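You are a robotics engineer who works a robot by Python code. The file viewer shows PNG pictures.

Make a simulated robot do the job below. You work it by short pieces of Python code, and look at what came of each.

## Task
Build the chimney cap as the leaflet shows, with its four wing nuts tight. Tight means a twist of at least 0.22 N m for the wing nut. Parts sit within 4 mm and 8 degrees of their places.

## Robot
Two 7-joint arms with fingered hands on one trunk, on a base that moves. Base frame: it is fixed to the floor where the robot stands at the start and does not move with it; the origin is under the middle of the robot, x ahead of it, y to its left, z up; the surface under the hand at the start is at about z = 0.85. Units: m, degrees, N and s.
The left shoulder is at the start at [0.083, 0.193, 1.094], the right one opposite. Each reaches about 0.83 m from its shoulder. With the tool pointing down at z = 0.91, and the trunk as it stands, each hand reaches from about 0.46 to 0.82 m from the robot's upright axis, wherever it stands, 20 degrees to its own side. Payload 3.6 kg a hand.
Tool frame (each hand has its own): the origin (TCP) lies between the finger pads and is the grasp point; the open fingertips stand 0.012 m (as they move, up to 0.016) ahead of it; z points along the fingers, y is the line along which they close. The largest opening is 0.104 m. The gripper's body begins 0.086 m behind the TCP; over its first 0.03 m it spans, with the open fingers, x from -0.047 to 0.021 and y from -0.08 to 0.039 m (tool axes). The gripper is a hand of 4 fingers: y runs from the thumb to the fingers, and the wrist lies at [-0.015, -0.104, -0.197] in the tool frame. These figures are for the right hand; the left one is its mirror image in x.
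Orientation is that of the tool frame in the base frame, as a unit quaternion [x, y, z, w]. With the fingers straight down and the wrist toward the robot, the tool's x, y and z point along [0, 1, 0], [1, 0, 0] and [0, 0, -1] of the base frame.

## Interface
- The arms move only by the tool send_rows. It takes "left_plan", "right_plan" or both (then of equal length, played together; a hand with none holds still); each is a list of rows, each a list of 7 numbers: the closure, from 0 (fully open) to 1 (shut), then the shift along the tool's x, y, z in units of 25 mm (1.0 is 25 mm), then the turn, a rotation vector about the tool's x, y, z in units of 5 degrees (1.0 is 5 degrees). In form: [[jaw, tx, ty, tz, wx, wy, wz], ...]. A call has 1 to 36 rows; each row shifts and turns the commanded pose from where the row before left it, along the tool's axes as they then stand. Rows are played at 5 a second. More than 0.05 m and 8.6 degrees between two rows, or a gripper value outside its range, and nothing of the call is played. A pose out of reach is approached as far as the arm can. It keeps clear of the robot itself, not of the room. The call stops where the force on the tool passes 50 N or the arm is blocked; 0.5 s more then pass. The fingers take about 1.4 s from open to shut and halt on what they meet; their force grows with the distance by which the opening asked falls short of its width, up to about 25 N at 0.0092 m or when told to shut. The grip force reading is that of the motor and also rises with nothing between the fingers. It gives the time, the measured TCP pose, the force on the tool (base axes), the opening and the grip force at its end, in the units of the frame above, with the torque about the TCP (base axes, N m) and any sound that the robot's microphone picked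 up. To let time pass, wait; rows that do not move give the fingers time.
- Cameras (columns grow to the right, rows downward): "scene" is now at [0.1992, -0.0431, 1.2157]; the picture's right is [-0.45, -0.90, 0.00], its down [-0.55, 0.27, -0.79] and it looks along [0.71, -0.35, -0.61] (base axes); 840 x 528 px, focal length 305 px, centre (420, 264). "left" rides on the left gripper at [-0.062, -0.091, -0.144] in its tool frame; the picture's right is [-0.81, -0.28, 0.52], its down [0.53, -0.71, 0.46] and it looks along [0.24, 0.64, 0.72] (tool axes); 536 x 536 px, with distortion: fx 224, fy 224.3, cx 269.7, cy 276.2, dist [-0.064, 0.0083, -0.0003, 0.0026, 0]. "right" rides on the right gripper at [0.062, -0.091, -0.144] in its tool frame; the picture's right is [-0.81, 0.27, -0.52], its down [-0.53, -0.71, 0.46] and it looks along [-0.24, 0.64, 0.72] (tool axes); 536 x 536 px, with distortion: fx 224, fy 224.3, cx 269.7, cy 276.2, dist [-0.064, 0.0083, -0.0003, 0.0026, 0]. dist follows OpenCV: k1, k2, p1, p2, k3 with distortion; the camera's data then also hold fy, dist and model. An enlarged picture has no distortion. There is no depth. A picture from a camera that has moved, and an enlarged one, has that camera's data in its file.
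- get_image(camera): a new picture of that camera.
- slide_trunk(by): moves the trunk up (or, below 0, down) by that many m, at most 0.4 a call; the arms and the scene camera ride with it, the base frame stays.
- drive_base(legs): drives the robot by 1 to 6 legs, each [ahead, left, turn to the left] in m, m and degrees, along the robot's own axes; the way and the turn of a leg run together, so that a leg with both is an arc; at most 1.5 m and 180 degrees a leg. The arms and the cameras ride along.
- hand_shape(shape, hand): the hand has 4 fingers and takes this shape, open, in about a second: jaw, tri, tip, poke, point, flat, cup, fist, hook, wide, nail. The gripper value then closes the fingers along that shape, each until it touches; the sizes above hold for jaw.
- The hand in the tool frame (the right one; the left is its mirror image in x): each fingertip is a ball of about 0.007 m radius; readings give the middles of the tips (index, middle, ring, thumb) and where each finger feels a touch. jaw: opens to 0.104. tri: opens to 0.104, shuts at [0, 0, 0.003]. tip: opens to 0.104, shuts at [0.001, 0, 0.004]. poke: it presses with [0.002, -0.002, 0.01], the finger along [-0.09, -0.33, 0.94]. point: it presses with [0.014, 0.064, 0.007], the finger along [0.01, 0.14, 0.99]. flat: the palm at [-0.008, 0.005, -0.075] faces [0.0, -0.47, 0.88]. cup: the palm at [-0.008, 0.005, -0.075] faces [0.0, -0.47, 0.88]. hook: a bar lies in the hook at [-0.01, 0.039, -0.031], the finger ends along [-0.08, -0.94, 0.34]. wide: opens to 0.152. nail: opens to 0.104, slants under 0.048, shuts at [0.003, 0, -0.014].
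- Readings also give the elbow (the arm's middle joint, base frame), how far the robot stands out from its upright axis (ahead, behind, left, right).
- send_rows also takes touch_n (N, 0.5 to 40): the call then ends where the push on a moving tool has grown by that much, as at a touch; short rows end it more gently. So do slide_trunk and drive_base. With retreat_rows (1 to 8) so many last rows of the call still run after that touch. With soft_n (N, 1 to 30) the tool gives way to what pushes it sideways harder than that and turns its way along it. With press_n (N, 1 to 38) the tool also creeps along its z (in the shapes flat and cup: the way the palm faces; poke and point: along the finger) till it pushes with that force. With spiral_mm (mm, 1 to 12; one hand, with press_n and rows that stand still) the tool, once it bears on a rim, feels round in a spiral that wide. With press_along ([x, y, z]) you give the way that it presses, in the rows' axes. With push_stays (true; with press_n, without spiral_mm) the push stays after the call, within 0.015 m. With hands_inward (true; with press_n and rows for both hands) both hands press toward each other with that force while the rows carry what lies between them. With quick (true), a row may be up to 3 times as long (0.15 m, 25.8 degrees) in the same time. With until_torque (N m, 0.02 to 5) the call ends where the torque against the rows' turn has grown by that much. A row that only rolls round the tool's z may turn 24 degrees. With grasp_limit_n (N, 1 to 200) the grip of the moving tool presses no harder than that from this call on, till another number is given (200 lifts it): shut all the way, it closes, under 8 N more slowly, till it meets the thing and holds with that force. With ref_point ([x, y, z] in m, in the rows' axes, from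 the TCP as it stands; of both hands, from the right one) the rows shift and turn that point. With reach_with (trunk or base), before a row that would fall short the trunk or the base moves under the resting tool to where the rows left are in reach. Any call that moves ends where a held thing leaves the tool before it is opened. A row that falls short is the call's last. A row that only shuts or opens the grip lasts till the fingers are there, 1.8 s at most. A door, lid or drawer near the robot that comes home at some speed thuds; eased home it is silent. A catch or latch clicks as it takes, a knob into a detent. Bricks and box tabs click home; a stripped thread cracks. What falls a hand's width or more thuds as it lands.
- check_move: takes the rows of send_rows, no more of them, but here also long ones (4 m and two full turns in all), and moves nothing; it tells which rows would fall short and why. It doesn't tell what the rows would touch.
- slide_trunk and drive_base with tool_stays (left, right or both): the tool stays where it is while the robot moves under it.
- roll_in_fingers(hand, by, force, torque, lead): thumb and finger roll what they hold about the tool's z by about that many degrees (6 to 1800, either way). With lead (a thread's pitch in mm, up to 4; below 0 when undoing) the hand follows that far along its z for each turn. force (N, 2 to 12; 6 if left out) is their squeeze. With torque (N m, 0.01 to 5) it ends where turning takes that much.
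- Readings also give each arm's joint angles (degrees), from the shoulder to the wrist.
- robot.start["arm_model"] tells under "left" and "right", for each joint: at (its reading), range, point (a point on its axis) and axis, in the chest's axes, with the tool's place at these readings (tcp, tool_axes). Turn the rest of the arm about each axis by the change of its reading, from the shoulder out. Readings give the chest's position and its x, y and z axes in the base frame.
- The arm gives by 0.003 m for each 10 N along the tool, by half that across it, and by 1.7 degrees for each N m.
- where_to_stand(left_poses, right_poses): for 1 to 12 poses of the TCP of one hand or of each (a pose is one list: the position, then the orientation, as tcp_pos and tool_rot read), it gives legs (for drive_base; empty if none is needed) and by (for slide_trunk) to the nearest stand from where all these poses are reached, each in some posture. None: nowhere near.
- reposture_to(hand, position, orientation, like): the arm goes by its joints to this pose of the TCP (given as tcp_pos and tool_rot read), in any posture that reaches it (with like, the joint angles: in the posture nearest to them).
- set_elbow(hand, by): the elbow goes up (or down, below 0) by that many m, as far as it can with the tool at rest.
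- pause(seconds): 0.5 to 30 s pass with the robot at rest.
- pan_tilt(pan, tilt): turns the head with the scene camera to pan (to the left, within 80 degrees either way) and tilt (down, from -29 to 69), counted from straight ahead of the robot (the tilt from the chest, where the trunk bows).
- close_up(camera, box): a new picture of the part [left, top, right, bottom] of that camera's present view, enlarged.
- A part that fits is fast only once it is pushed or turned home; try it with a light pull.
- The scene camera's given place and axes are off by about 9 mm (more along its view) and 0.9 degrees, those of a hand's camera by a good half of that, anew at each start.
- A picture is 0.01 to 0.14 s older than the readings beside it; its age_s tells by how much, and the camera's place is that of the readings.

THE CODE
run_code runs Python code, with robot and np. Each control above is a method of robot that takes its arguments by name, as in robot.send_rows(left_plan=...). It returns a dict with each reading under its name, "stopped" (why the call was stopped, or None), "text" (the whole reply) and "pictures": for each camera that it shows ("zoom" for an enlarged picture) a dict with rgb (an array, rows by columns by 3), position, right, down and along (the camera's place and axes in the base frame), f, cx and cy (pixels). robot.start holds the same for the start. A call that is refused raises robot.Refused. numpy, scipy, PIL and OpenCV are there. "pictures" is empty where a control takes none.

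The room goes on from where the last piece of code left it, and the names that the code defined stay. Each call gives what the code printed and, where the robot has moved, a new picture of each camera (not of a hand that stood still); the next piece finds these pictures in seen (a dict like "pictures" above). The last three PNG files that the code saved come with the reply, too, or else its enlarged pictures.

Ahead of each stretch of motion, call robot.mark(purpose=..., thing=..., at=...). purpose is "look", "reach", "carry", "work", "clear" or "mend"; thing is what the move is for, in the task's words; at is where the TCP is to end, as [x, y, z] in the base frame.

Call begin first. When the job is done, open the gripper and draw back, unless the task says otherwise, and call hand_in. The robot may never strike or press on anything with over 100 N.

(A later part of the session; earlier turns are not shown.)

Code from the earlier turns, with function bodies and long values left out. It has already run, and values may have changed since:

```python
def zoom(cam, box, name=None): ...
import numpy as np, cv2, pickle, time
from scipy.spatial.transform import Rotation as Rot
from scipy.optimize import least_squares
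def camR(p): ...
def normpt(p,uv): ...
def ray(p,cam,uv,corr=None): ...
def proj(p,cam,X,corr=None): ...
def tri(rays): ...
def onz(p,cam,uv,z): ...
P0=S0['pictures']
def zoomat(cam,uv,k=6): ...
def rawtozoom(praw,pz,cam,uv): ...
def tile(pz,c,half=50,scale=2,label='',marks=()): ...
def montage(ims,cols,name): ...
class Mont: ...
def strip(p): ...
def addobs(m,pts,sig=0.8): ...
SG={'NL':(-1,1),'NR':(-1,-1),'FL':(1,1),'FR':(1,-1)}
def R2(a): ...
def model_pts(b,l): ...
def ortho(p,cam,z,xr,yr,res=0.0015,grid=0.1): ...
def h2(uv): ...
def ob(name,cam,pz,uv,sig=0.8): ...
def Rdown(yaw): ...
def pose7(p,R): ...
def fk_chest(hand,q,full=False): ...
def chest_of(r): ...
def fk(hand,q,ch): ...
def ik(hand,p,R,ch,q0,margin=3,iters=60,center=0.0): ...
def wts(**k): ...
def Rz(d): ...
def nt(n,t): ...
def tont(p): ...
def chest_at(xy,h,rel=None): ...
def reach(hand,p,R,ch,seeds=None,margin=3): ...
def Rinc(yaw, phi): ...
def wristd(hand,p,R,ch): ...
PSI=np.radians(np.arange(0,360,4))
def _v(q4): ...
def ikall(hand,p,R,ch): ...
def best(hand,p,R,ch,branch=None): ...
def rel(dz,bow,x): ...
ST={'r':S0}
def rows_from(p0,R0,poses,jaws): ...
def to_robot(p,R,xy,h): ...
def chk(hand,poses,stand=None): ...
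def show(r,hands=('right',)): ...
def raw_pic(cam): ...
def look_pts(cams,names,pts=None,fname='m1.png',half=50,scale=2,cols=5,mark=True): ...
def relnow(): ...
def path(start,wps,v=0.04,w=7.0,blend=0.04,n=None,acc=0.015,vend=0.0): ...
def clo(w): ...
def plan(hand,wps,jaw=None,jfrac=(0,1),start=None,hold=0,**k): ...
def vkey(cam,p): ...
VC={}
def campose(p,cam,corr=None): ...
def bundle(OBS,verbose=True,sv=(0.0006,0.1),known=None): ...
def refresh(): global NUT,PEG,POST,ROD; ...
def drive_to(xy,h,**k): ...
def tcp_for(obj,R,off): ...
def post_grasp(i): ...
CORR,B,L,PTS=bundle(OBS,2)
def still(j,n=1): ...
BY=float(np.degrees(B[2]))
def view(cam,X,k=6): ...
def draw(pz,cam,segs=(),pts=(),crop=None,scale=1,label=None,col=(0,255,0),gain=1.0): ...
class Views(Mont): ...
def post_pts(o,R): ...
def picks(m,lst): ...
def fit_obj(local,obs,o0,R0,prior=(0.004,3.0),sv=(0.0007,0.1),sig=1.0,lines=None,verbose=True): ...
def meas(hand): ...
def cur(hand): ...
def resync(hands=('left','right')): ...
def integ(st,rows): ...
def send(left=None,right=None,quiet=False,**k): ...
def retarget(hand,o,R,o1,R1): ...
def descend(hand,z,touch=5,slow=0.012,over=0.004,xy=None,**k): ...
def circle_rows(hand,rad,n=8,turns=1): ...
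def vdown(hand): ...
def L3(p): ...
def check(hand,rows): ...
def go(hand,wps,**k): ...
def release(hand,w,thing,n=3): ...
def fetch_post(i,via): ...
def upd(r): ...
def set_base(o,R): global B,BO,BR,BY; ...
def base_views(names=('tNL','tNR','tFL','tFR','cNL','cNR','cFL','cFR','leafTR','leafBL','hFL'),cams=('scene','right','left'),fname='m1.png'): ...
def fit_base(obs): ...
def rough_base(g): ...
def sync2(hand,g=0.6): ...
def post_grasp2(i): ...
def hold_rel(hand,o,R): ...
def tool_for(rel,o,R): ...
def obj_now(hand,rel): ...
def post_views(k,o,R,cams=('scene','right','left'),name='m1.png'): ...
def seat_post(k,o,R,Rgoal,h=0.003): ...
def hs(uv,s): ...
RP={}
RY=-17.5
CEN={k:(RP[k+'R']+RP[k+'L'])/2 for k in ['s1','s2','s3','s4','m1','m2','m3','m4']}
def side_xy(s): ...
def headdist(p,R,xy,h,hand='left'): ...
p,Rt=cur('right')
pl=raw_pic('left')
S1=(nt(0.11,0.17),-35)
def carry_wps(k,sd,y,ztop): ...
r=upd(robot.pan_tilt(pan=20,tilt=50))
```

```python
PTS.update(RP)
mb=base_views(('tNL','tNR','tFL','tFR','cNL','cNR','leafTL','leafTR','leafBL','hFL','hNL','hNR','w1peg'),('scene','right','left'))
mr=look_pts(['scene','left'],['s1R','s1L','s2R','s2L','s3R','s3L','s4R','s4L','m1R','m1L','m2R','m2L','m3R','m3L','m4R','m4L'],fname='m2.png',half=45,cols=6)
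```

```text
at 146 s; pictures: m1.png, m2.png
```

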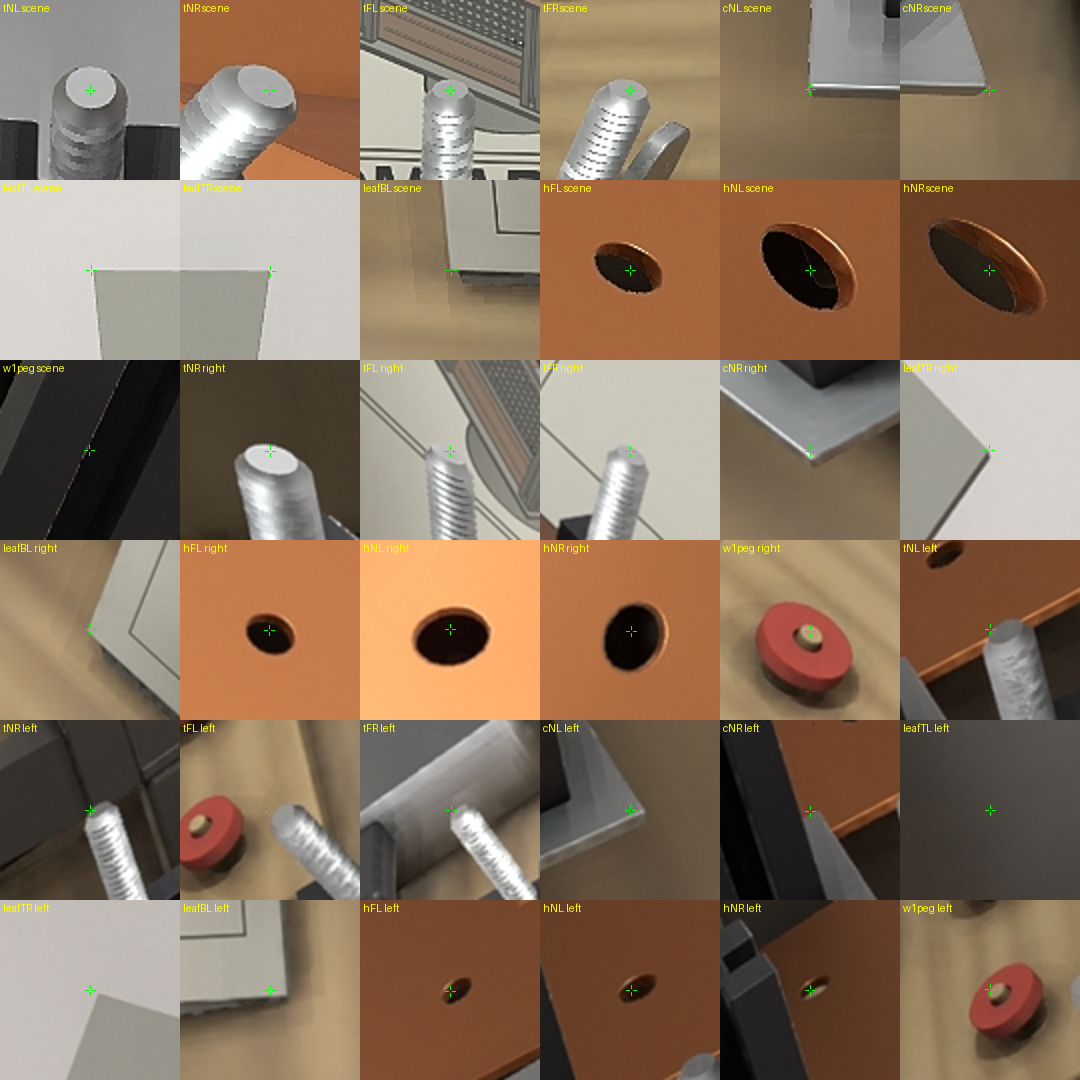

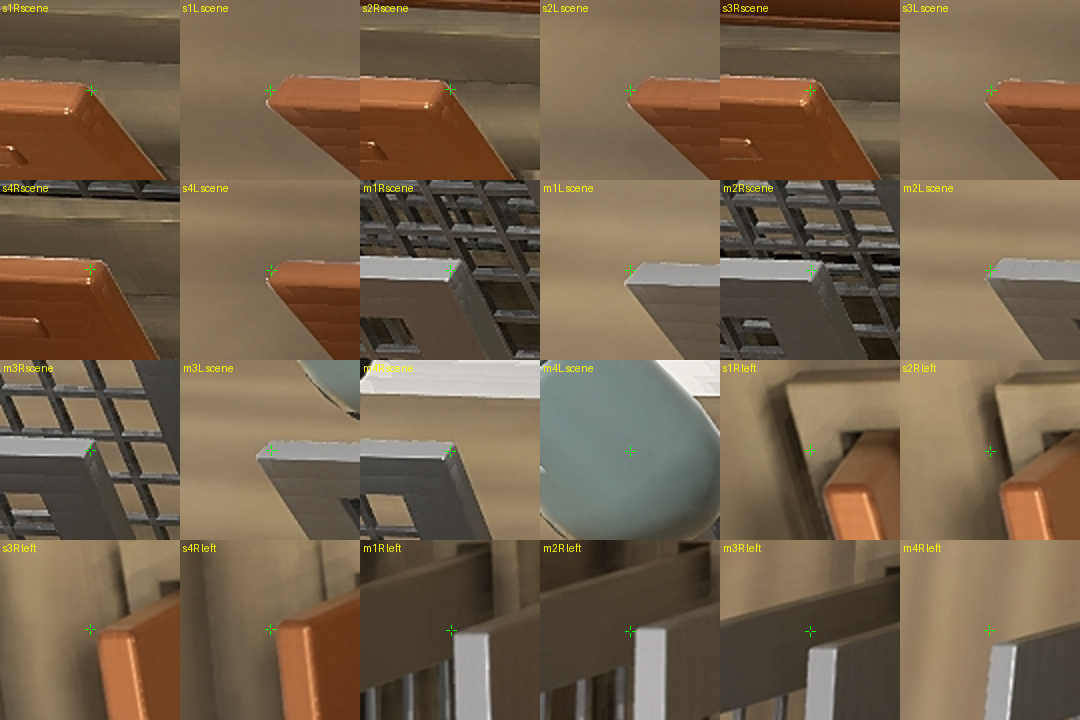

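```python
fit_base(picks(mb,[('tNL',(91,88)),('tNR',(266,86)),('tFL',(450,90)),('tFR',(629,90)),('cNL',(810,88)),('cNR',(987,87)),('leafTL',(93,270)),('leafTR',(270,271)),('leafBL',(451,271)),('hFL',(628,267)),('hNL',(809,266)),('hNR',(987,266)),('tNR',(271,459)),('tFL',(444,455)),('tFR',(626,454)),('cNR',(812,459)),('leafTR',(990,455)),('hFL',(271,635)),('hNL',(452,636)),('hNR',(636,636)),('w1peg',(811,635))]))
lm=picks(mb,[('tNL',(1010,631)),('tNR',(102,811)),('tFL',(287,820)),('tFR',(462,815)),('cNL',(644,812)),('leafTR',(99,993)),('leafBL',(287,995)),('hFL',(456,990)),('hNL',(638,988)),('w1peg',(998,993))])
def fix_view(obs):
    """pose error of one view from landmarks; stored for later rays"""
    cam,pz=obs[0][1],obs[0][2]; pv=np.r_[[0.0011]*3,[np.radians(0.12)]*3]
    s=least_squares(lambda x:np.r_[np.concatenate([proj(o[2],cam,PTS[o[0]],{cam:CORR[cam]+x})-o[3] for o in obs]),x/pv],np.zeros(6),x_scale=1e-3)
    VC[vkey(cam,pz)]=s.x; print(cam,'view off by',np.round(s.x[:3]*1000,1),np.round(np.degrees(s.x[3:]),2),'res',np.round(np.abs(s.fun[:-6]).max(),1))
fix_view(lm)
sc=dict((o[0],o) for o in picks(mr,[('s1R',(78,96)),('s1L',(278,90)),('s2R',(441,93)),('s2L',(640,91)),('s3R',(812,92)),('s3L',(995,93)),('s4R',(98,271)),('s4L',(275,272)),('m1R',(454,270)),('m1L',(634,274)),('m2R',(818,269)),('m2L',(994,270)),('m3R',(90,448)),('m3L',(264,450)),('m4R',(450,451))]))
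lf=dict((o[0],o) for o in picks(mr,[('s1R',(845,484)),('s2R',(1021,483)),('s3R',(117,632)),('s4R',(296,622)),('m1R',(472,633)),('m2R',(651,630)),('m3R',(823,648)),('m4R',(1003,645))]))
for k in lf:
    RP[k],e=tri([ray(o[2],o[1],o[3]) for o in (sc[k],lf[k])]); print(k,RP[k],np.array(e))
zS=np.mean([RP[f's{i}R'][2] for i in range(1,5)]); zM=np.mean([RP[f'm{i}R'][2] for i in range(1,5)]); print(zS,zM)
for k,o in sc.items(): RP[k]=onz(o[2],'scene',o[3],zS if k[0]=='s' else zM)
RP['m4L']=RP['m4R']+RP['m3L']-RP['m3R']; PTS.update(RP)
for k in CEN:
    a,b=RP[k+'R'],RP[k+'L']; CEN[k]=(a+b)/2; print(k,CEN[k],tont(CEN[k]),'len %.4f'%np.linalg.norm(a-b),'yaw %.1f'%(np.degrees(np.arctan2(*(b-a)[1::-1]))-90))
```

```text
res tNL/s:0.3 tNR/s:0.4 tFL/s:0.5 tFR/s:1.0 cNL/s:0.2 cNR/s:0.5 leafTL/s:0.1 leafTR/s:0.3 leafBL/s:1.1 hFL/s:0.7 hNL/s:0.0 hNR/s:0.3 tNR/r:0.4 tFL/r:0.7 tFR/r:1.3 cNR/r:0.8 leafTR/r:1.2 hFL/r:0.1 hNL/r:0.5 hNR/r:0.5 w1peg/r:0.4
origin [ 0.5237 -0.1485  0.916 ] sd mm [0.2 0.2 0.1] yaw -15.67 z axis deg [0.01 0.  ] sd [0.03 0.03 0.04]
base [ 0.5237 -0.1485  0.916 ] -15.671631090540872
left view off by [-2.1 -1.   0.1] [-0.05 -0.01  0.1 ] res 1.6
s1R [0.6656 0.2647 0.9017] [0.1 0.1]
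s2R [0.7067 0.2516 0.901 ] [0.4 0.4]
s3R [0.7474 0.2388 0.9012] [0.3 0.3]
s4R [0.7882 0.2257 0.9013] [0.4 0.4]
m1R [0.8296 0.2125 0.9403] [0.1 0.1]
m2R [0.8711 0.1993 0.9401] [0.3 0.3]
m3R [0.9121 0.1862 0.9399] [0.1 0.1]
m4R [0.9531 0.1731 0.9399] [0. 0.]
0.9012936455246184 0.9400709547169639
s1 [0.6924 0.3479 0.9013] [0.5604 0.5351] len 0.1742 yaw -17.6
s2 [0.733  0.3343 0.9013] [0.6033 0.534 ] len 0.1745 yaw -17.6
s3 [0.7738 0.3216 0.9013] [0.646  0.5338] len 0.1742 yaw -17.6
s4 [0.8149 0.3086 0.9013] [0.6891 0.5334] len 0.1744 yaw -17.6
m1 [0.8566 0.296  0.9401] [0.7326 0.5335] len 0.1751 yaw -17.6
m2 [0.8978 0.2827 0.9401] [0.7759 0.5329] len 0.1750 yaw -17.4
m3 [0.9386 0.2696 0.9401] [0.8187 0.5322] len 0.1753 yaw -17.6
m4 [0.9793 0.2566 0.9401] [0.8615 0.5317] len 0.1753 yaw -17.6
at 146 s; pictures: none, as the robot has not moved
```

```python
RY=-17.6
def panel_grasp(k,depth=0.014,tilt=0):
    R=Rdown(RY)@Rot.from_euler('x',-tilt,degrees=True).as_matrix()
    return CEN[k]-[0,0,depth]-R@np.array([0.003,-0.0003,0.003]),R
def reach_panel(k,via,w=0.024,**kw):
    g,R=panel_grasp(k,**kw); robot.mark(purpose='reach',thing='slat' if k[0]=='s' else 'mesh panel',at=L3(g))
    go('left',via+[(g+[0,0,0.085],R),(g+[0,0,0.036],R)],jaw=clo(w),jfrac=(0.3,0.7),blend=0.04,acc=0.01,quiet=True)
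    sync2('left'); r=go('left',[(g,R)],acc=0.008,hold=1); print('aim',g,r['left_fingertips'])
    return g,R
g,R=reach_panel('s1',[])
def rack_view(k):
    m=Views(165,1,3); p,Rt=meas('left'); tips=[p+Rt@np.array(t) for t in ST['r']['left_fingertips']]
    m.addv('R','left',view('left',PTS[k+'R']),PTS[k+'R'],pts=[PTS[k+'R']])
    m.addv('C','left',view('left',CEN[k],3),CEN[k],segs=[(PTS[k+'R'],PTS[k+'L'])],pts=tips)
    m.addv('C','scene',view('scene',CEN[k],3),CEN[k],segs=[(PTS[k+'R'],PTS[k+'L'])],pts=tips)
    m.save('m1.png'); return m
m=rack_view('s1')
```

```text
stopped: None clock 150.9 base [0.1387, 0.0922, -33.6] chest [0.1777, 0.0667, 1.205]
left p [0.6927, 0.3467, 0.8904] yaw -17.6 z [ 0.002  0.001 -1.   ] F [-0.2, 0.3, 0.3] T [-0.01, -0.02, 0.0] w 0.0239 grip 0.2 q [6.4, 129.3, -53.3, 117.5, 124.5, 23.3, 3.9]
aim [0.6918 0.345  0.8903] [[-0.0057, 0.0187, 0.0049], [0.0113, 0.0196, 0.0043], [0.0279, 0.0195, 0.0014], [-0.0003, -0.0201, 0.0026]]
at 151 s; pictures: scene, left, m1.png
```

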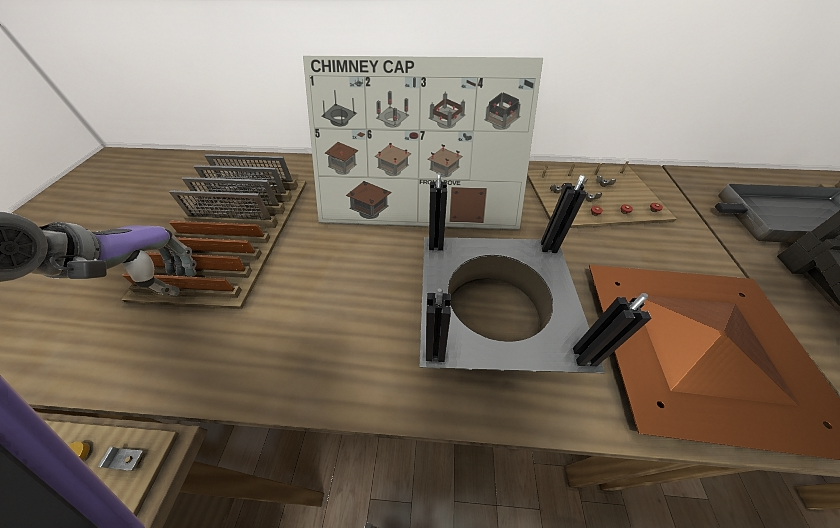

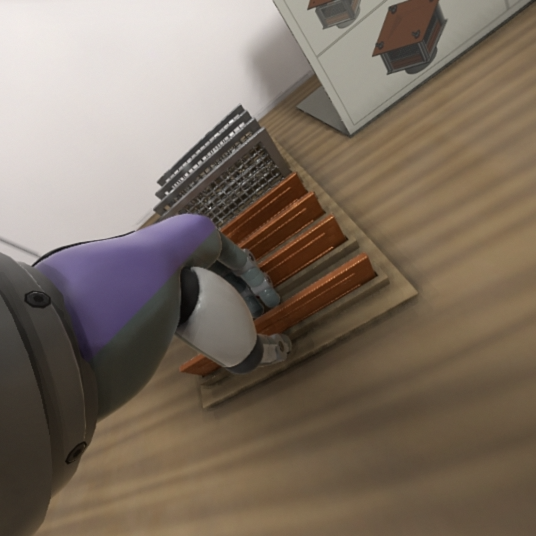

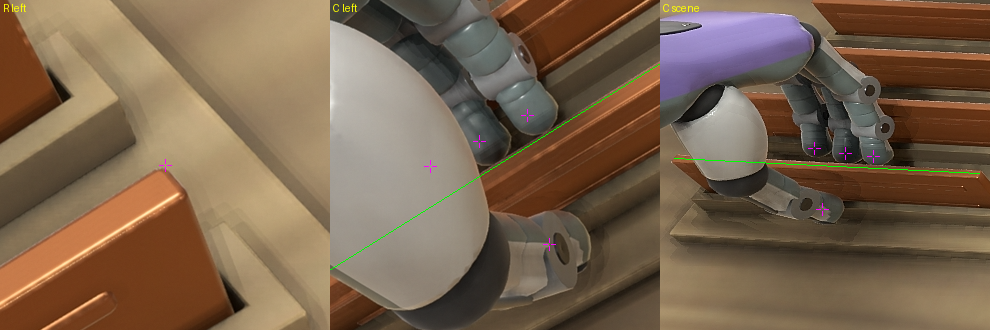

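```python
def centre_and_grip(k,m,pix,force=18):
    lab,cam,pz,uv=m.pick(*pix); p,Rt=meas('left'); X=onz(pz,cam,uv,PTS[k+'R'][2]); c=X+(CEN[k]-PTS[k+'R'])
    e=Rt.T@(c-[0,0,0.014]-p); print('panel in tool',e); dy=e[1]+0.0003 if abs(e[1]+0.0003)>0.001 else 0
    r=send(left=[[0.8,0,float(dy/0.025),0,0,0,0]]+still(0.87)+still(1.0,2),grasp_limit_n=force); print(r['left_fingertips'])
    return r
r=centre_and_grip('s1',m,(176,181))
m=rack_view('s1')
```

```text
panel in tool [ 0.0013 -0.0031  0.0031]
stopped: None clock 152.7 base [0.1387, 0.0922, -33.6] chest [0.1779, 0.0667, 1.205]
left p [0.6893, 0.3458, 0.8893] yaw -17.7 z [-0.004  0.002 -1.   ] F [1.1, -0.4, 0.4] T [0.01, -0.03, -0.08] w 0.0017 grip 17.8 q [6.7, 129.5, -53.6, 117.7, 124.1, 22.9, 4.1]
   left_mean force : [0.43, -0.15, 0.23]
   left_touch : [[-0.0063, 0.0016, 0.0045], [0.0099, 0.0021, 0.0036], [0.0275, 0.0015, 0.0011], [-0.0001, -0.0052, 0.0019]]
[[-0.0063, 0.0057, 0.004], [0.0104, 0.0066, 0.0026], [0.0278, 0.008, 0.0002], [0.0004, -0.0086, 0.003]]
at 153 s; pictures: scene, left, m1.png
```

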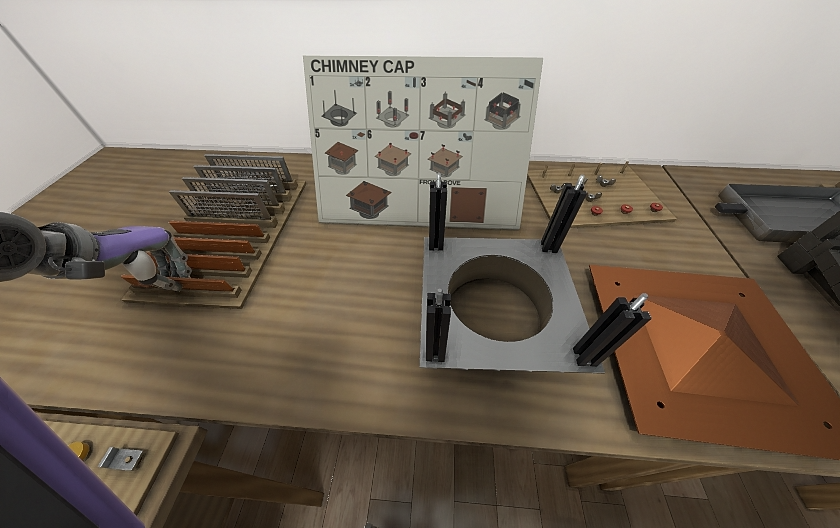

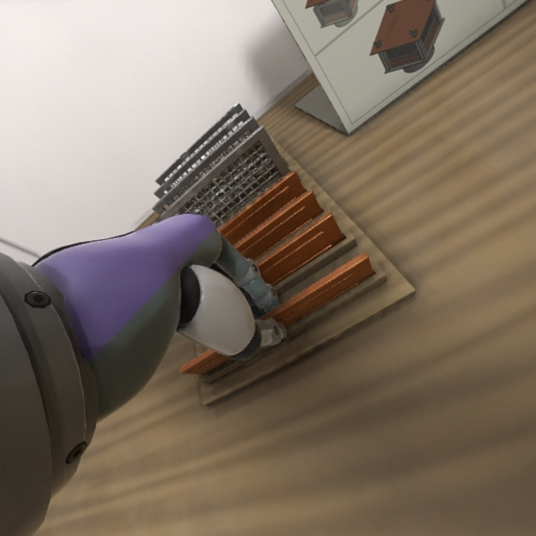

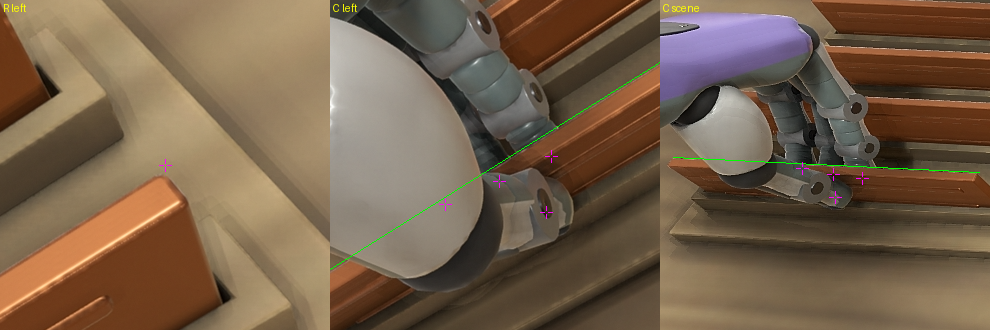

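```python
PH={'s':0.040,'m':0.079}; PLEN=0.175; PT=0.006; ZP=B[5]+0.12
def panel_local(kind):
    d={}
    for e,sx in (('R',-1),('L',1)):
        for zn,z in (('t',-PH[kind]),('b',0)):
            for yn,y in (('',0),('n',-PT/2),('f',PT/2)): d[zn+e+yn]=np.array([sx*PLEN/2,y,z])
    return d
def panel_segs(kind,o,R):
    d={k:o+R@v for k,v in panel_local(kind).items()}
    return [(d[a],d[b]) for a,b in [('tRn','tLn'),('tRf','tLf'),('tRn','tRf'),('tLn','tLf'),('bRn','bLn'),('tRn','bRn'),('tLn','bLn'),('bRn','bRf'),('bLn','bLf'),('tRf','bRf'),('tLf','bLf')]]
SYAW={'front':0,'back':0,'left':-90,'right':-90}
def side_pose(sd,z): return np.r_[side_xy(sd),z],Rdown(BY+SYAW[sd])
def panel_views(kind,o,R,cams=('scene','left','right'),name='m1.png',wire=False):
    m=Views(165,1,3); d={k:o+R@v for k,v in panel_local(kind).items()}
    for e in 'RL':
        c=d['b'+e]+R@np.array([0,0,-0.018 if kind=='s' else -0.012])
        for cam in cams:
            pr=raw_pic(cam); dist=np.linalg.norm(c-pr['position']); f=pr['f']
            k=float(np.clip(dist*330/f/0.075/max(1,1/max(0.3,np.dot((c-pr['position'])/dist,pr['along']))**1.3),2,6))
            m.addv(e,cam,view(cam,c,k),c,segs=panel_segs(kind,o,R) if wire else (),pts=[d[z+e+y] for z in 'tb' for y in 'nf']+[PTS['t'+q] for q in SG],gain=1.2)
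    m.save(name); return m
def carry_panel(k,sd,rel,zb=1.064):
    p,R=cur('left'); t,Rt=tool_for(rel,*side_pose(sd,zb)); y=SYAW[sd]
    robot.mark(purpose='carry',thing='slat' if k[0]=='s' else 'mesh panel',at=L3(t-[0,0,zb-B[5]-(0 if k[0]=='s' else 0.04)]))
    mid=np.r_[0.665,0.14,t[2]+0.012]
    return go('left',[(p+[0,0,0.085 if k[0]=='s' else 0.11],R),(mid,Rdown(RY+y/2-(10 if y==0 else 0))),(t+[0,0,0.012]+0.04*(mid-t)/np.linalg.norm(mid-t),Rt),(t,Rt)],blend=[0.04,0.08,0.03,0],acc=0.01,hold=3)
RELS=(np.array([0.002,-0.001,0.029]),np.eye(3))
r=carry_panel('s1','back',RELS); print(r['left_fingertips'])
m=panel_views('s',*obj_now('left',RELS))
```

```text
CHECK: left hand would fall short: row 7, 8, 9, 10, 11, 12, 13, 14, 15, 16, 17, 18, 20 (row 7: joint 2, 5 at its end (1 is at the shoulder); short by 0.02 m and 1.0 degrees; another posture of the arm reaches the last pose; with reach_with the robot looks for a place from which the rows are in reach)
Traceback (most recent call last):
  File "code87", line 29, in <module>
    r=carry_panel('s1','back',RELS); print(r['left_fingertips'])
  File "code87", line 27, in carry_panel
    return go('left',[(p+[0,0,0.085 if k[0]=='s' else 0.11],R),(mid,Rdown(RY+y/2-(10 if y==0 else 0))),(t+[0,0,0.012]+0.04*(mid-t)/np.linalg.norm(mid-t),Rt),(t,Rt)],blend=[0.04,0.08,0.03,0],acc=0.01,hold=3)
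  File "code43", line 12, in go
    if not check(hand,rows): raise RuntimeError('out of reach')
                             ^^^^^^^^^^^^^^^^^^^^^^^^^^^^^^^^^^
RuntimeError: out of reach
at 153 s; pictures: scene
```

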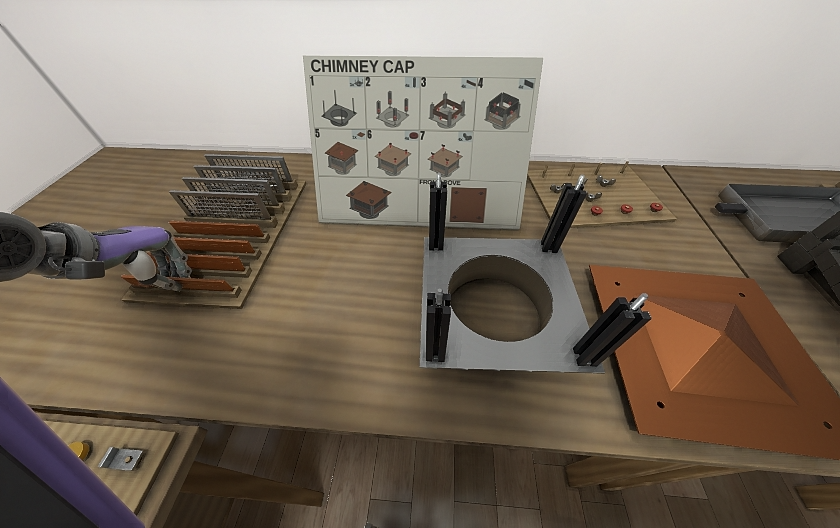

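```python
print(ST['r']['left_elbow'])
p,R=cur('left'); Q,mm,el=ikall('left',p,R,chest_of(ST['r']))
n=len(PSI)
for i in range(0,n,2):
    s=''
    for b in range(4):
        if mm[i+b*n]>0: s+=str(np.round(Q[i+b*n]).astype(int))+' '
    if s: print(np.round(el[i],2),s)
```

```text
[0.5044, 0.3892, 1.3613]
[0.33 0.44 0.98] [ -2  36  52 118  52 -80  -3] 
[0.33 0.46 1.  ] [ -9  40  52 118  54 -74   2] 
[0.33 0.48 1.03] [-16  44  52 118  57 -68   6] [ 164  136 -128  118   57  -68    6] 
[0.33 0.5  1.06] [-23  48  53 118  59 -62  10] [ -23   48   53  118 -121   62 -170] [ 157  132 -127  118   59  -62   10] [ 157  132 -127  118 -121   62 -170] 
[0.33 0.51 1.09] [-31  52  55 118  60 -56  14] [ -31   52   55  118 -120   56 -166] [ 149  128 -125  118   60  -56   14] [ 149  128 -125  118 -120   56 -166] 
[0.34 0.52 1.12] [-41  55  58 118  61 -50  18] [ -41   55   58  118 -119   50 -162] [ 139  125 -122  118   61  -50   18] [ 139  125 -122  118 -119   50 -162] 
[0.34 0.52 1.15] [-51  59  62 118  62 -44  23] [ -51   59   62  118 -118   44 -157] [ 129  121 -118  118   62  -44   23] [ 129  121 -118  118 -118   44 -157] 
[0.36 0.52 1.18] [-63  62  68 118  62 -37  28] [ -63   62   68  118 -118   37 -152] [ 117  118 -112  118   62  -37   28] [ 117  118 -112  118 -118   37 -152] 
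[0.37 0.52 1.21] [ 103  116 -104  118   61  -31   34] [ 103  116 -104  118 -119   31 -146] 
[0.38 0.52 1.24] [ 88 115 -95 118  57 -25  42] [  88  115  -95  118 -123   25 -138] 
[0.4  0.5  1.27] [ 72 115 -86 118  51 -19  53] [  72  115  -86  118 -129   19 -127] 
[0.42 0.49 1.3 ] [ 57 116 -77 118  38 -14  71] [  57  116  -77  118 -142   14 -109] 
[0.44 0.47 1.32] [ 43 118 -69 118  13 -11 100] 
[0.46 0.45 1.33] [ 31 121 -63 118 -19 -12 137] [ 31 121 -63 118 161  12 -43] 
[0.48 0.43 1.35] [ 20 124 -58 118 -42 -15 163] [ 20 124 -58 118 138  15 -17] 
[0.49 0.4  1.36] [ 11 128 -55 118 127  21  -1] 
[0.51 0.37 1.36] [   3  132  -53  118  -58  -26 -171] [  3 132 -53 118 122  26   9] 
[0.53 0.34 1.37] [  -5  136  -52  118  -61  -32 -164] [ -5 136 -52 118 119  32  16] 
[0.55 0.32 1.36] [ 168   40  128  118  -62  -39 -158] [168  40 128 118 118  39  22] [ -12  140  -52  118  -62  -39 -158] [-12 140 -52 118 118  39  22] 
[0.56 0.29 1.35] [ 161   36  128  118  -62  -45 -153] [161  36 128 118 118  45  27] [ -19  144  -52  118  -62  -45 -153] [-19 144 -52 118 118  45  27] 
[0.57 0.26 1.34] [ 155   32  127  118  -61  -51 -148] [155  32 127 118 119  51  32] 
[0.58 0.23 1.33] [ 149   28  125  118  -60  -57 -144] [149  28 125 118 120  57  36] 
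[0.59 0.2  1.31] [ 143   24  124  118  -58  -63 -140] [143  24 124 118 122  63  40] 
[0.6  0.18 1.28] [ 137   21  121  118  -56  -69 -136] [137  21 121 118 124  69  44] 
[0.6  0.16 1.26] [ 131   18  119  118  -54  -75 -132] [131  18 119 118 126  75  48] 
[0.6  0.14 1.23] [ 125   15  116  118  -51  -81 -127] [125  15 116 118 129  81  53] 
[0.6  0.13 1.2 ] [ 119   12  113  118  -48  -86 -123] [119  12 113 118 132  86  57] 
[0.59 0.11 1.17] [ 112    9  110  118  -44  -91 -118] [112   9 110 118 136  91  62] 
[0.59 0.11 1.14] [ 106    7  106  118  -40  -96 -112] [106   7 106 118 140  96  68] 
[0.58 0.1  1.1 ] [  99    6  102  118  -36 -100 -107] [ 99   6 102 118 144 100  73] 
[0.56 0.1  1.07] [  93    5   98  118  -31 -104 -101] [ 93   5  98 118 149 104  79] 
[0.55 0.11 1.04] [  86    4   94  118  -25 -108  -94] [ 86   4  94 118 155 108  86] 
[0.53 0.12 1.01] [  80    4   90  118  -19 -110  -87] [ 80   4  90 118 161 110  93] 
[0.52 0.13 0.99] [  73    4   86  118  -13 -112  -80] 
[0.5  0.15 0.97] [  66    4   82  118   -6 -113  -72] 
[0.48 0.17 0.95] [  60    6   78  118    1 -114  -65] 
[0.46 0.19 0.93] [  53    7   74  118    8 -113  -57] 
[0.44 0.21 0.92] [  47    9   71  118   14 -112  -49] 
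[0.42 0.24 0.91] [  41   11   67  118   20 -110  -42] [  41   11   67  118 -160  110  138] 
[0.41 0.27 0.91] [  35   14   64  118   26 -107  -35] [  35   14   64  118 -154  107  145] 
[0.39 0.3  0.91] [  29   17   61  118   32 -104  -29] [  29   17   61  118 -148  104  151] 
[0.37 0.33 0.91] [  23   21   59  118   37 -100  -23] [  23   21   59  118 -143  100  157] 
[0.36 0.36 0.92] [ 16  24  57 118  41 -95 -17] [  16   24   57  118 -139   95  163] 
[0.35 0.39 0.94] [ 10  28  55 118  45 -90 -12] [  10   28   55  118 -135   90  168] 
[0.34 0.41 0.95] [  4  32  53 118  49 -85  -7]
at 153 s; pictures: none, as the robot has not moved
```

```python
def carry_rows(k,sd,rel,zb=1.064,mid=None,ymid=None,lift=None):
    p,R=cur('left'); t,Rt=tool_for(rel,*side_pose(sd,zb)); y=SYAW[sd]
    mid=np.r_[0.665,0.14,t[2]+0.012] if mid is None else np.array(mid)
    ymid=RY+y/2-(10 if y==0 else 0) if ymid is None else ymid
    return plan('left',[(p+[0,0,lift or (0.085 if k[0]=='s' else 0.11)],R),(mid,Rdown(ymid)),(t+[0,0,0.012]+0.04*(mid-t)/np.linalg.norm(mid-t),Rt),(t,Rt)],blend=[0.04,0.08,0.03,0],acc=0.01,hold=3),t
for sd,mid,ym in [('right',None,None),('right',(0.644,0.145,1.12),-94),('left',(0.644,0.145,1.12),-94),('back',(0.644,0.145,1.12),-70),('back',(0.74,0.2,1.10),-40),('right',(0.74,0.2,1.10),-70)]:
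    rows,t=carry_rows('s1',sd,RELS,mid=mid,ymid=ym); print(sd,mid,len(rows),robot.check_move(left_plan=rows)['text'].split('\n')[0][:200])
```

```text
right None 26 left hand would fall short: row 20, 21, 22, 23 (row 20: joint 2 at its end (1 is at the shoulder); short by 0.009 m and 1.0 degrees; another posture of the arm reaches the last pose; with reach_with t
right (0.644, 0.145, 1.12) 31 every row is in reach
left (0.644, 0.145, 1.12) 26 every row is in reach
back (0.644, 0.145, 1.12) 26 left hand would fall short: row 21, 22, 23 (row 21: joint 2 at its end (1 is at the shoulder); short by 0.023 m and 1.0 degrees; another posture of the arm reaches the last pose; with reach_with the r
back (0.74, 0.2, 1.1) 24 left hand would fall short: row 19, 20, 21 (row 19: joint 2 at its end (1 is at the shoulder); short by 0.026 m and 0.0 degrees; another posture of the arm reaches the last pose; with reach_with the r
right (0.74, 0.2, 1.1) 29 every row is in reach
at 153 s; pictures: scene
```

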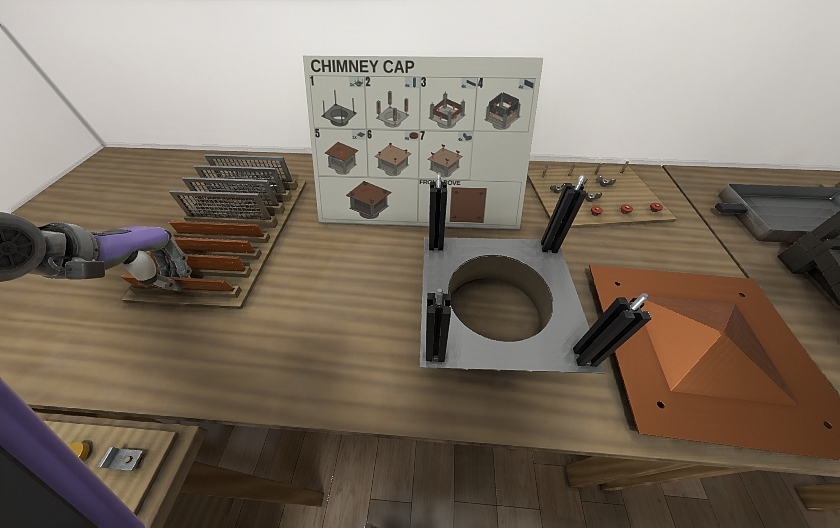

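```python
rows,t=carry_rows('s1','right',RELS,mid=(0.644,0.145,1.12),ymid=-94)
robot.mark(purpose='carry',thing='slat',at=L3(t-[0,0,0.148]))
r=send(left=rows); print(t,r['left_fingertips'],r['left_elbow'])
m=panel_views('s',*obj_now('left',RELS))
```

```text
stopped: None clock 159.0 base [0.1387, 0.0922, -33.6] chest [0.1782, 0.0673, 1.2067]
left p [0.4947, -0.241, 1.0934] yaw -105.9 z [ 0.002 -0.002 -1.   ] F [-1.1, 0.1, -1.8] T [-0.01, 0.0, -0.04] w 0.0005 grip 18.6 q [100.5, 14.6, -52.9, 96.7, 76.1, -86.7, 1.0]
   left_mean force : [-0.24, -0.2, -0.94]
   left_touch : [[-0.0083, 0.0021, 0.0031], [0.0103, 0.0012, 0.0028], [0.0273, -0.0001, 0.0003], [0.0003, -0.0042, 0.0027]]
[ 0.4958 -0.2404  1.093 ] [[-0.0058, 0.0068, 0.004], [0.0104, 0.0058, 0.0031], [0.0268, 0.006, 0.0006], [-0.0012, -0.0079, 0.0031]] [0.5841, 0.0972, 1.1338]
at 159 s; pictures: scene, left, m1.png
```

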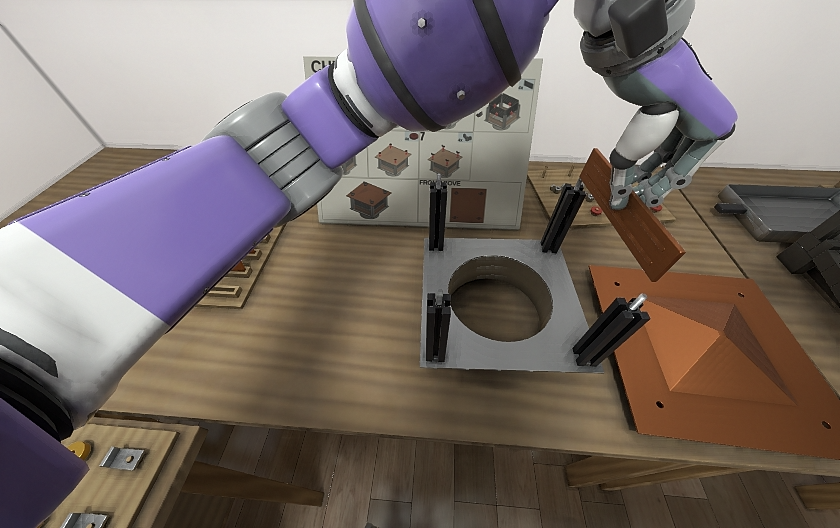

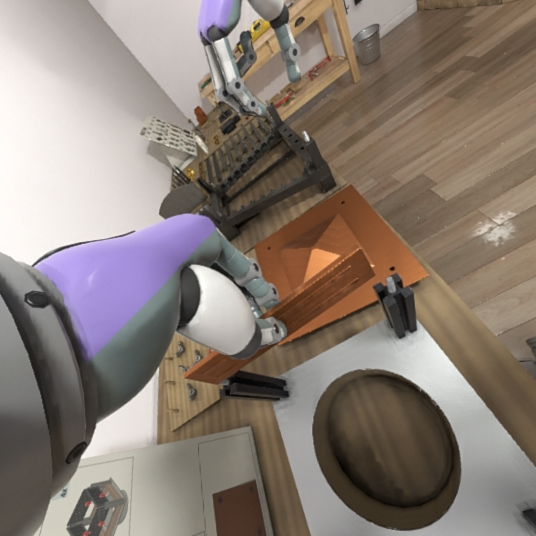

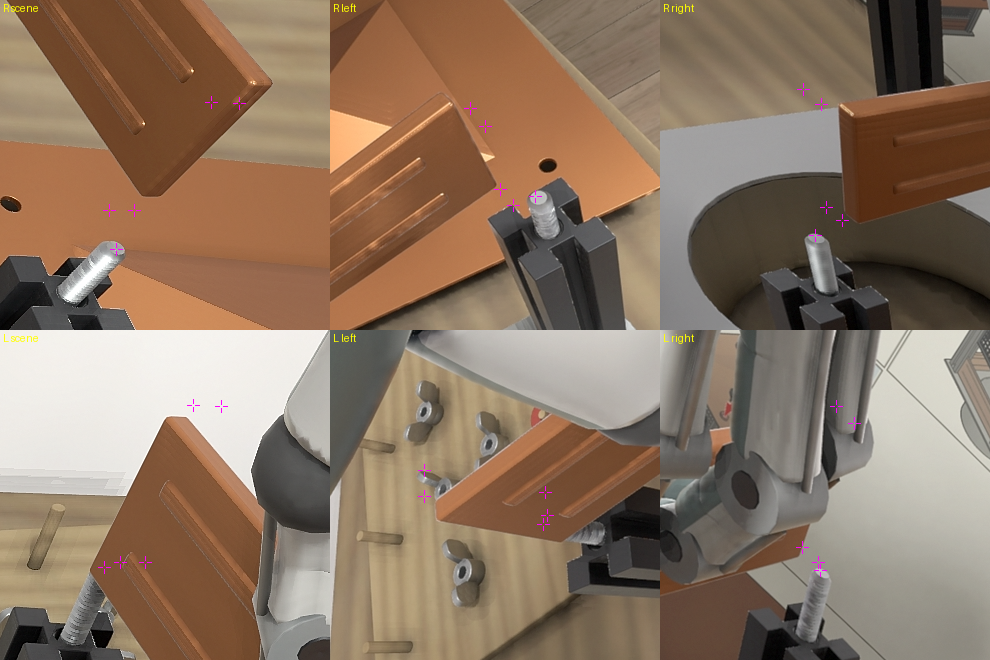

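```python
SL=panel_local('s')
obs=picks(m,[('tR',(261,83)),('bR',(151,196)),('tNR',(113,247)),('tR',(447,97)),('bRn',(497,185)),('tNR',(540,197)),('tR',(845,108)),('bR',(851,217)),('tNR',(816,239)),('tL',(177,417)),('bLn',(91,571)),('tL',(437,513)),('bLn',(563,542)),('bLf',(801,555)),('tFR',(820,574))])
o,R=fit_obj(SL,obs,*obj_now('left',RELS),prior=(0.005,6))
def report(sd,o,R,kind='s'):
    o0,R0=side_pose(sd,ZP)
    for e in 'RL':
        for z in 'bt': print(z+e,np.round(1000*(R0.T@(o+R@panel_local(kind)[z+e]-o0)-[(-1 if e=='R' else 1)*PLEN/2,0,0]),1),end='  ')
    print('(mm: along, across, below the post tops)')
report('right',o,R); RELS=hold_rel('left',o,R); print(RELS[0],np.degrees(Rot.from_matrix(RELS[1]).as_rotvec()))
```

```text
res tR/s:0.4 bR/s:0.3 tNR/s:0.9 tR/l:0.9 bRn/l:0.9 tNR/l:0.7 tR/r:2.0 bR/r:3.7 tNR/r:0.9 tL/s:1.5 bLn/s:1.6 tL/l:1.8 bLn/l:0.9 bLf/r:1.3 tFR/r:0.7
origin [ 0.4981 -0.2407  1.0652] sd mm [0.2 0.2 0.3] yaw -101.79 z axis deg [-1.37  2.56] sd [0.28 0.11 0.1 ]
bR [  0.5   6.6 -32. ]  tR [  1.9   8.1 -72. ]  bL [  0.   -5.4 -26.3]  tL [  1.4  -4.  -66.3]  (mm: along, across, below the post tops)
[ 0.0031 -0.0013  0.0282] [ 2.2643 -2.0705 -4.1136]
at 159 s; pictures: none, as the robot has not moved
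```

```python
def square_up(sd,o,R,kind,gap=0.004):
    Ta=retarget('left',o,R,*side_pose(sd,max(o[2]-0.004,ZP+gap+0.001))); Tb=retarget('left',o,R,*side_pose(sd,ZP+gap))
    r=go('left',[Ta,Tb],v=0.008,w=2.0,acc=0.004,blend=0.004,hold=2)
    return panel_views(kind,*side_pose(sd,ZP+gap))
m=square_up('right',o,R,'s')
```

```text
stopped: None clock 160.9 base [0.1387, 0.0922, -33.6] chest [0.1782, 0.0672, 1.2067]
left p [0.4955, -0.2379, 1.0675] yaw -109.5 z [ 0.022 -0.04  -0.999] F [1.6, -0.4, -1.0] T [0.01, 0.01, -0.02] w 0.0005 grip 18.3 q [96.5, 16.5, -53.4, 99.2, 75.0, -83.5, -4.0]
   left_mean force : [-0.04, -0.16, -1.95]
   left_touch : [[-0.0079, 0.0021, 0.0043], [0.0098, 0.0012, 0.003], [0.0271, -0.0008, 0.0003], [0.0007, -0.0036, 0.003]]
at 161 s; pictures: scene, left, m1.png
```

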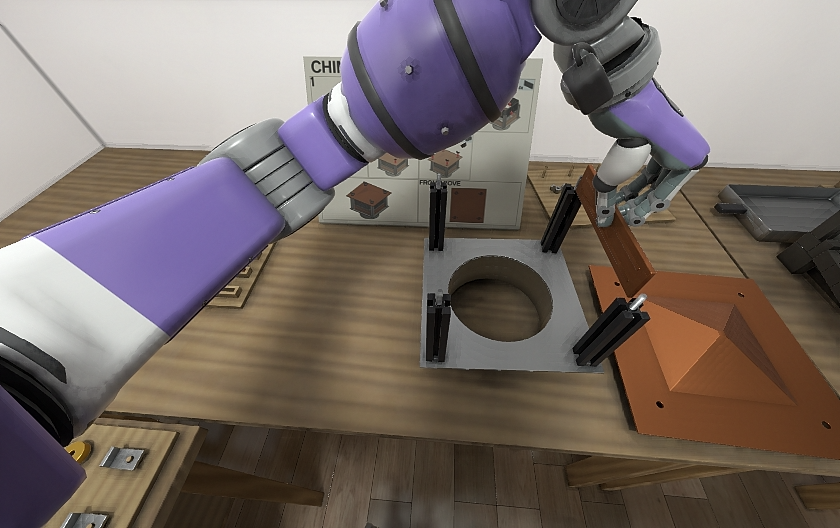

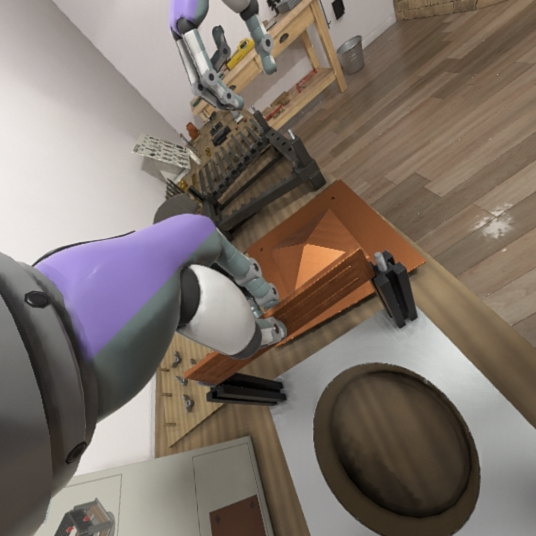

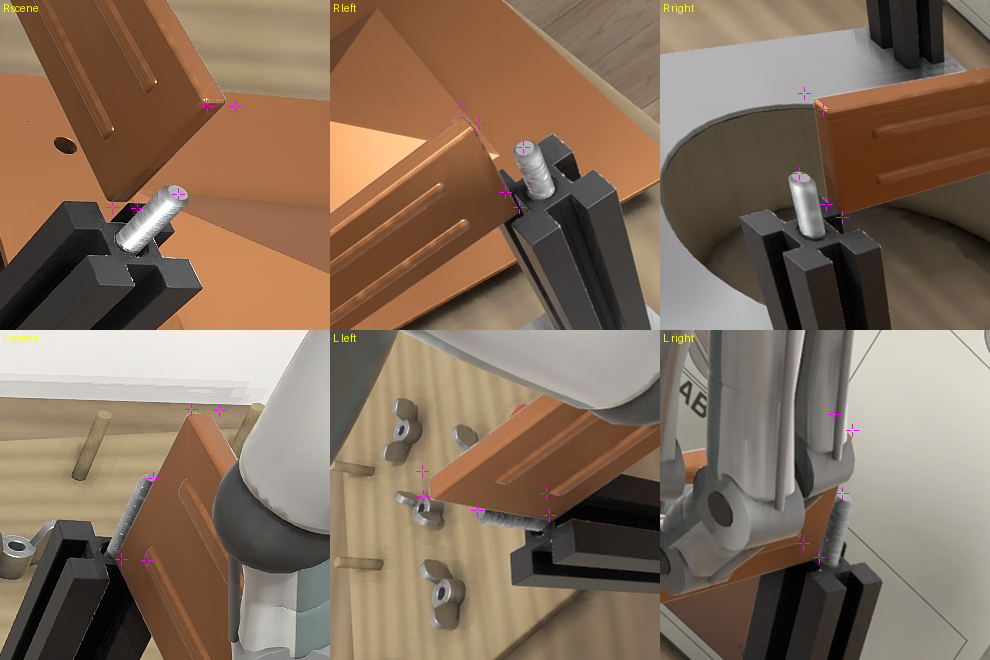

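```python
def slide_in(sd,kind,across=0,along=0,gap=0.004,touch=4,dyaw=0):
    p,Rt=cur('left'); R0=side_pose(sd,0)[1]; d=R0@np.array([along,across,0]); Rt=Rz(dyaw)@Rt
    zs=p[2]-gap-0.12+(0 if kind=='s' else 0.04); xy=(p+d)[:2]
    robot.mark(purpose='work',thing='slat' if kind=='s' else 'mesh panel',at=L3(np.r_[xy,zs]))
    T1=(p+d-[0,0,0.001],Rt); a=(np.r_[xy,p[2]-gap-0.005],Rt); b=(np.r_[xy,zs+0.010],Rt); c=(np.r_[xy,zs-0.005],Rt)
    assert check('left',rows_from(*cur('left'),[T1,b,c],[1,1,1]))
    rows=plan('left',[T1],v=0.004,w=1.2,acc=0.004)+plan('left',[a],start=T1,v=0.003,acc=0.01)+plan('left',[b],start=a,v=0.005,acc=0.02,vend=0.003)+plan('left',[c],start=b,v=0.0025,acc=0.01)
    r=send(left=rows,touch_n=touch); print('above seat %.4f'%(meas('left')[0][2]-zs),'elbow',r['left_elbow']); return zs
zs=slide_in('right','s',across=0.0006)
m=panel_views('s',*side_pose('right',B[5]))
```

```text
stopped: stopped in row 6 (left hand): the force on the tool changed by as much as was asked; the commanded pose now lies on the row's line, as far along as the tool got clock 162.6 base [0.1387, 0.0922, -33.6] chest [0.1781, 0.0674, 1.2067]
left p [0.4941, -0.2392, 1.0651] yaw -109.5 z [ 0.022 -0.04  -0.999] F [-0.1, 0.2, 0.0] T [0.01, 0.06, 0.03] w 0.0004 grip 17.9 q [96.2, 16.4, -53.6, 99.4, 74.6, -83.3, -4.0]
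   left_touch : [[-0.0051, 0.0018, 0.0038], [0.0103, 0.0018, 0.0027], [0.0263, 0.0007, 0.0006], [0.0005, -0.0037, 0.0032]]
   stopped in row 6 (left hand) : the force on the tool changed by as much as was asked; the commanded pose now lies on the row's line, as far along as the tool got
above seat 0.1214 elbow [0.5801, 0.1058, 1.1165]
at 163 s; pictures: scene, left, m1.png
```

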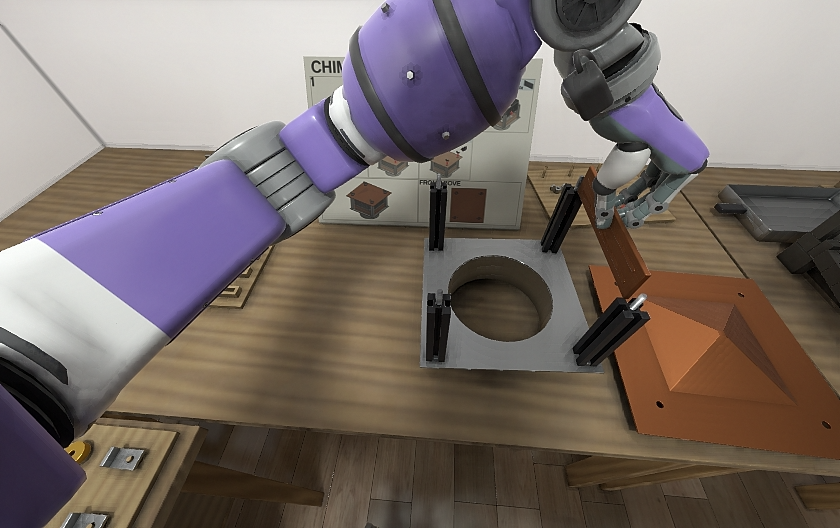

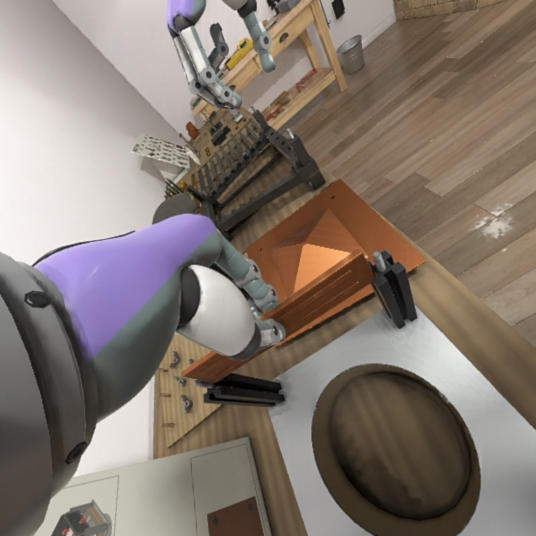

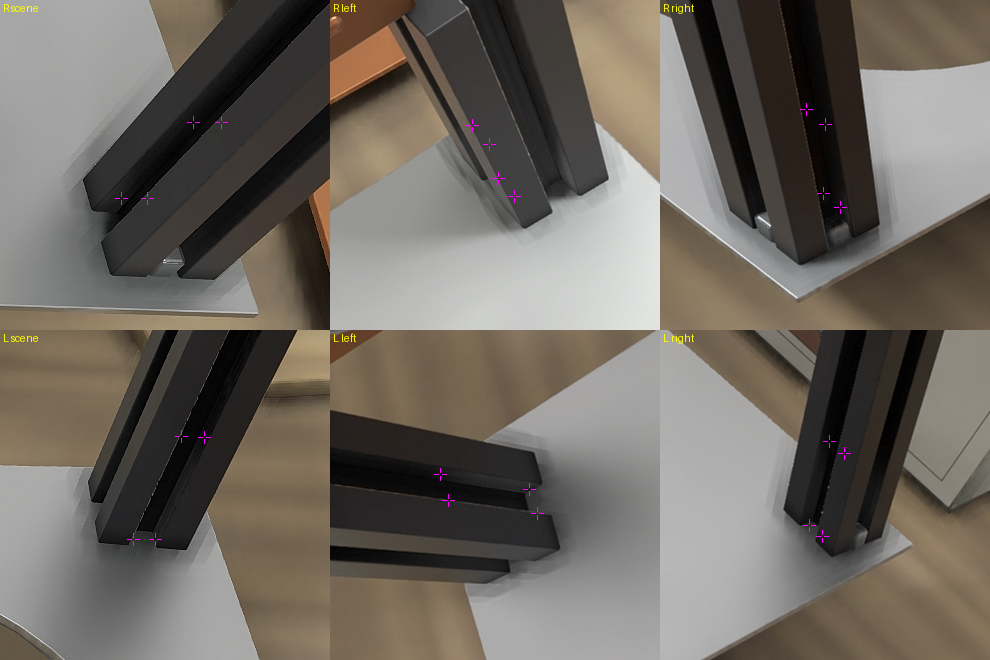

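```python
def end_views(kind,sd,z=None,cams=('scene','left','right'),name='m1.png',span=0.036):
    o,R=side_pose(sd,ZP if z is None else z); m=Views(165,1,3)
    for e in 'RL':
        c=o+R@panel_local(kind)['b'+e]
        for cam in cams:
            pr=raw_pic(cam); pz=view(cam,c,6); px=np.linalg.norm(proj(pz,cam,c+R[:,1]*0.001)-proj(pz,cam,c))+1e-6
            px=max(px,np.linalg.norm(proj(pz,cam,c+R[:,0]*0.001)-proj(pz,cam,c)))
            half=int(np.clip(px*span*1000/2,55,165)); m.half=half; m.scale=165/half
            im,off=draw(pz,cam,(),[],(c,half),165/half,e+' '+cam,gain=1.5); m.items.append((e,cam,pz,off,im.resize((330,330))))
    m.half=165;m.scale=1; m.save(name); return m
m=end_views('s','right')
```

```text
at 163 s; pictures: m1.png
```

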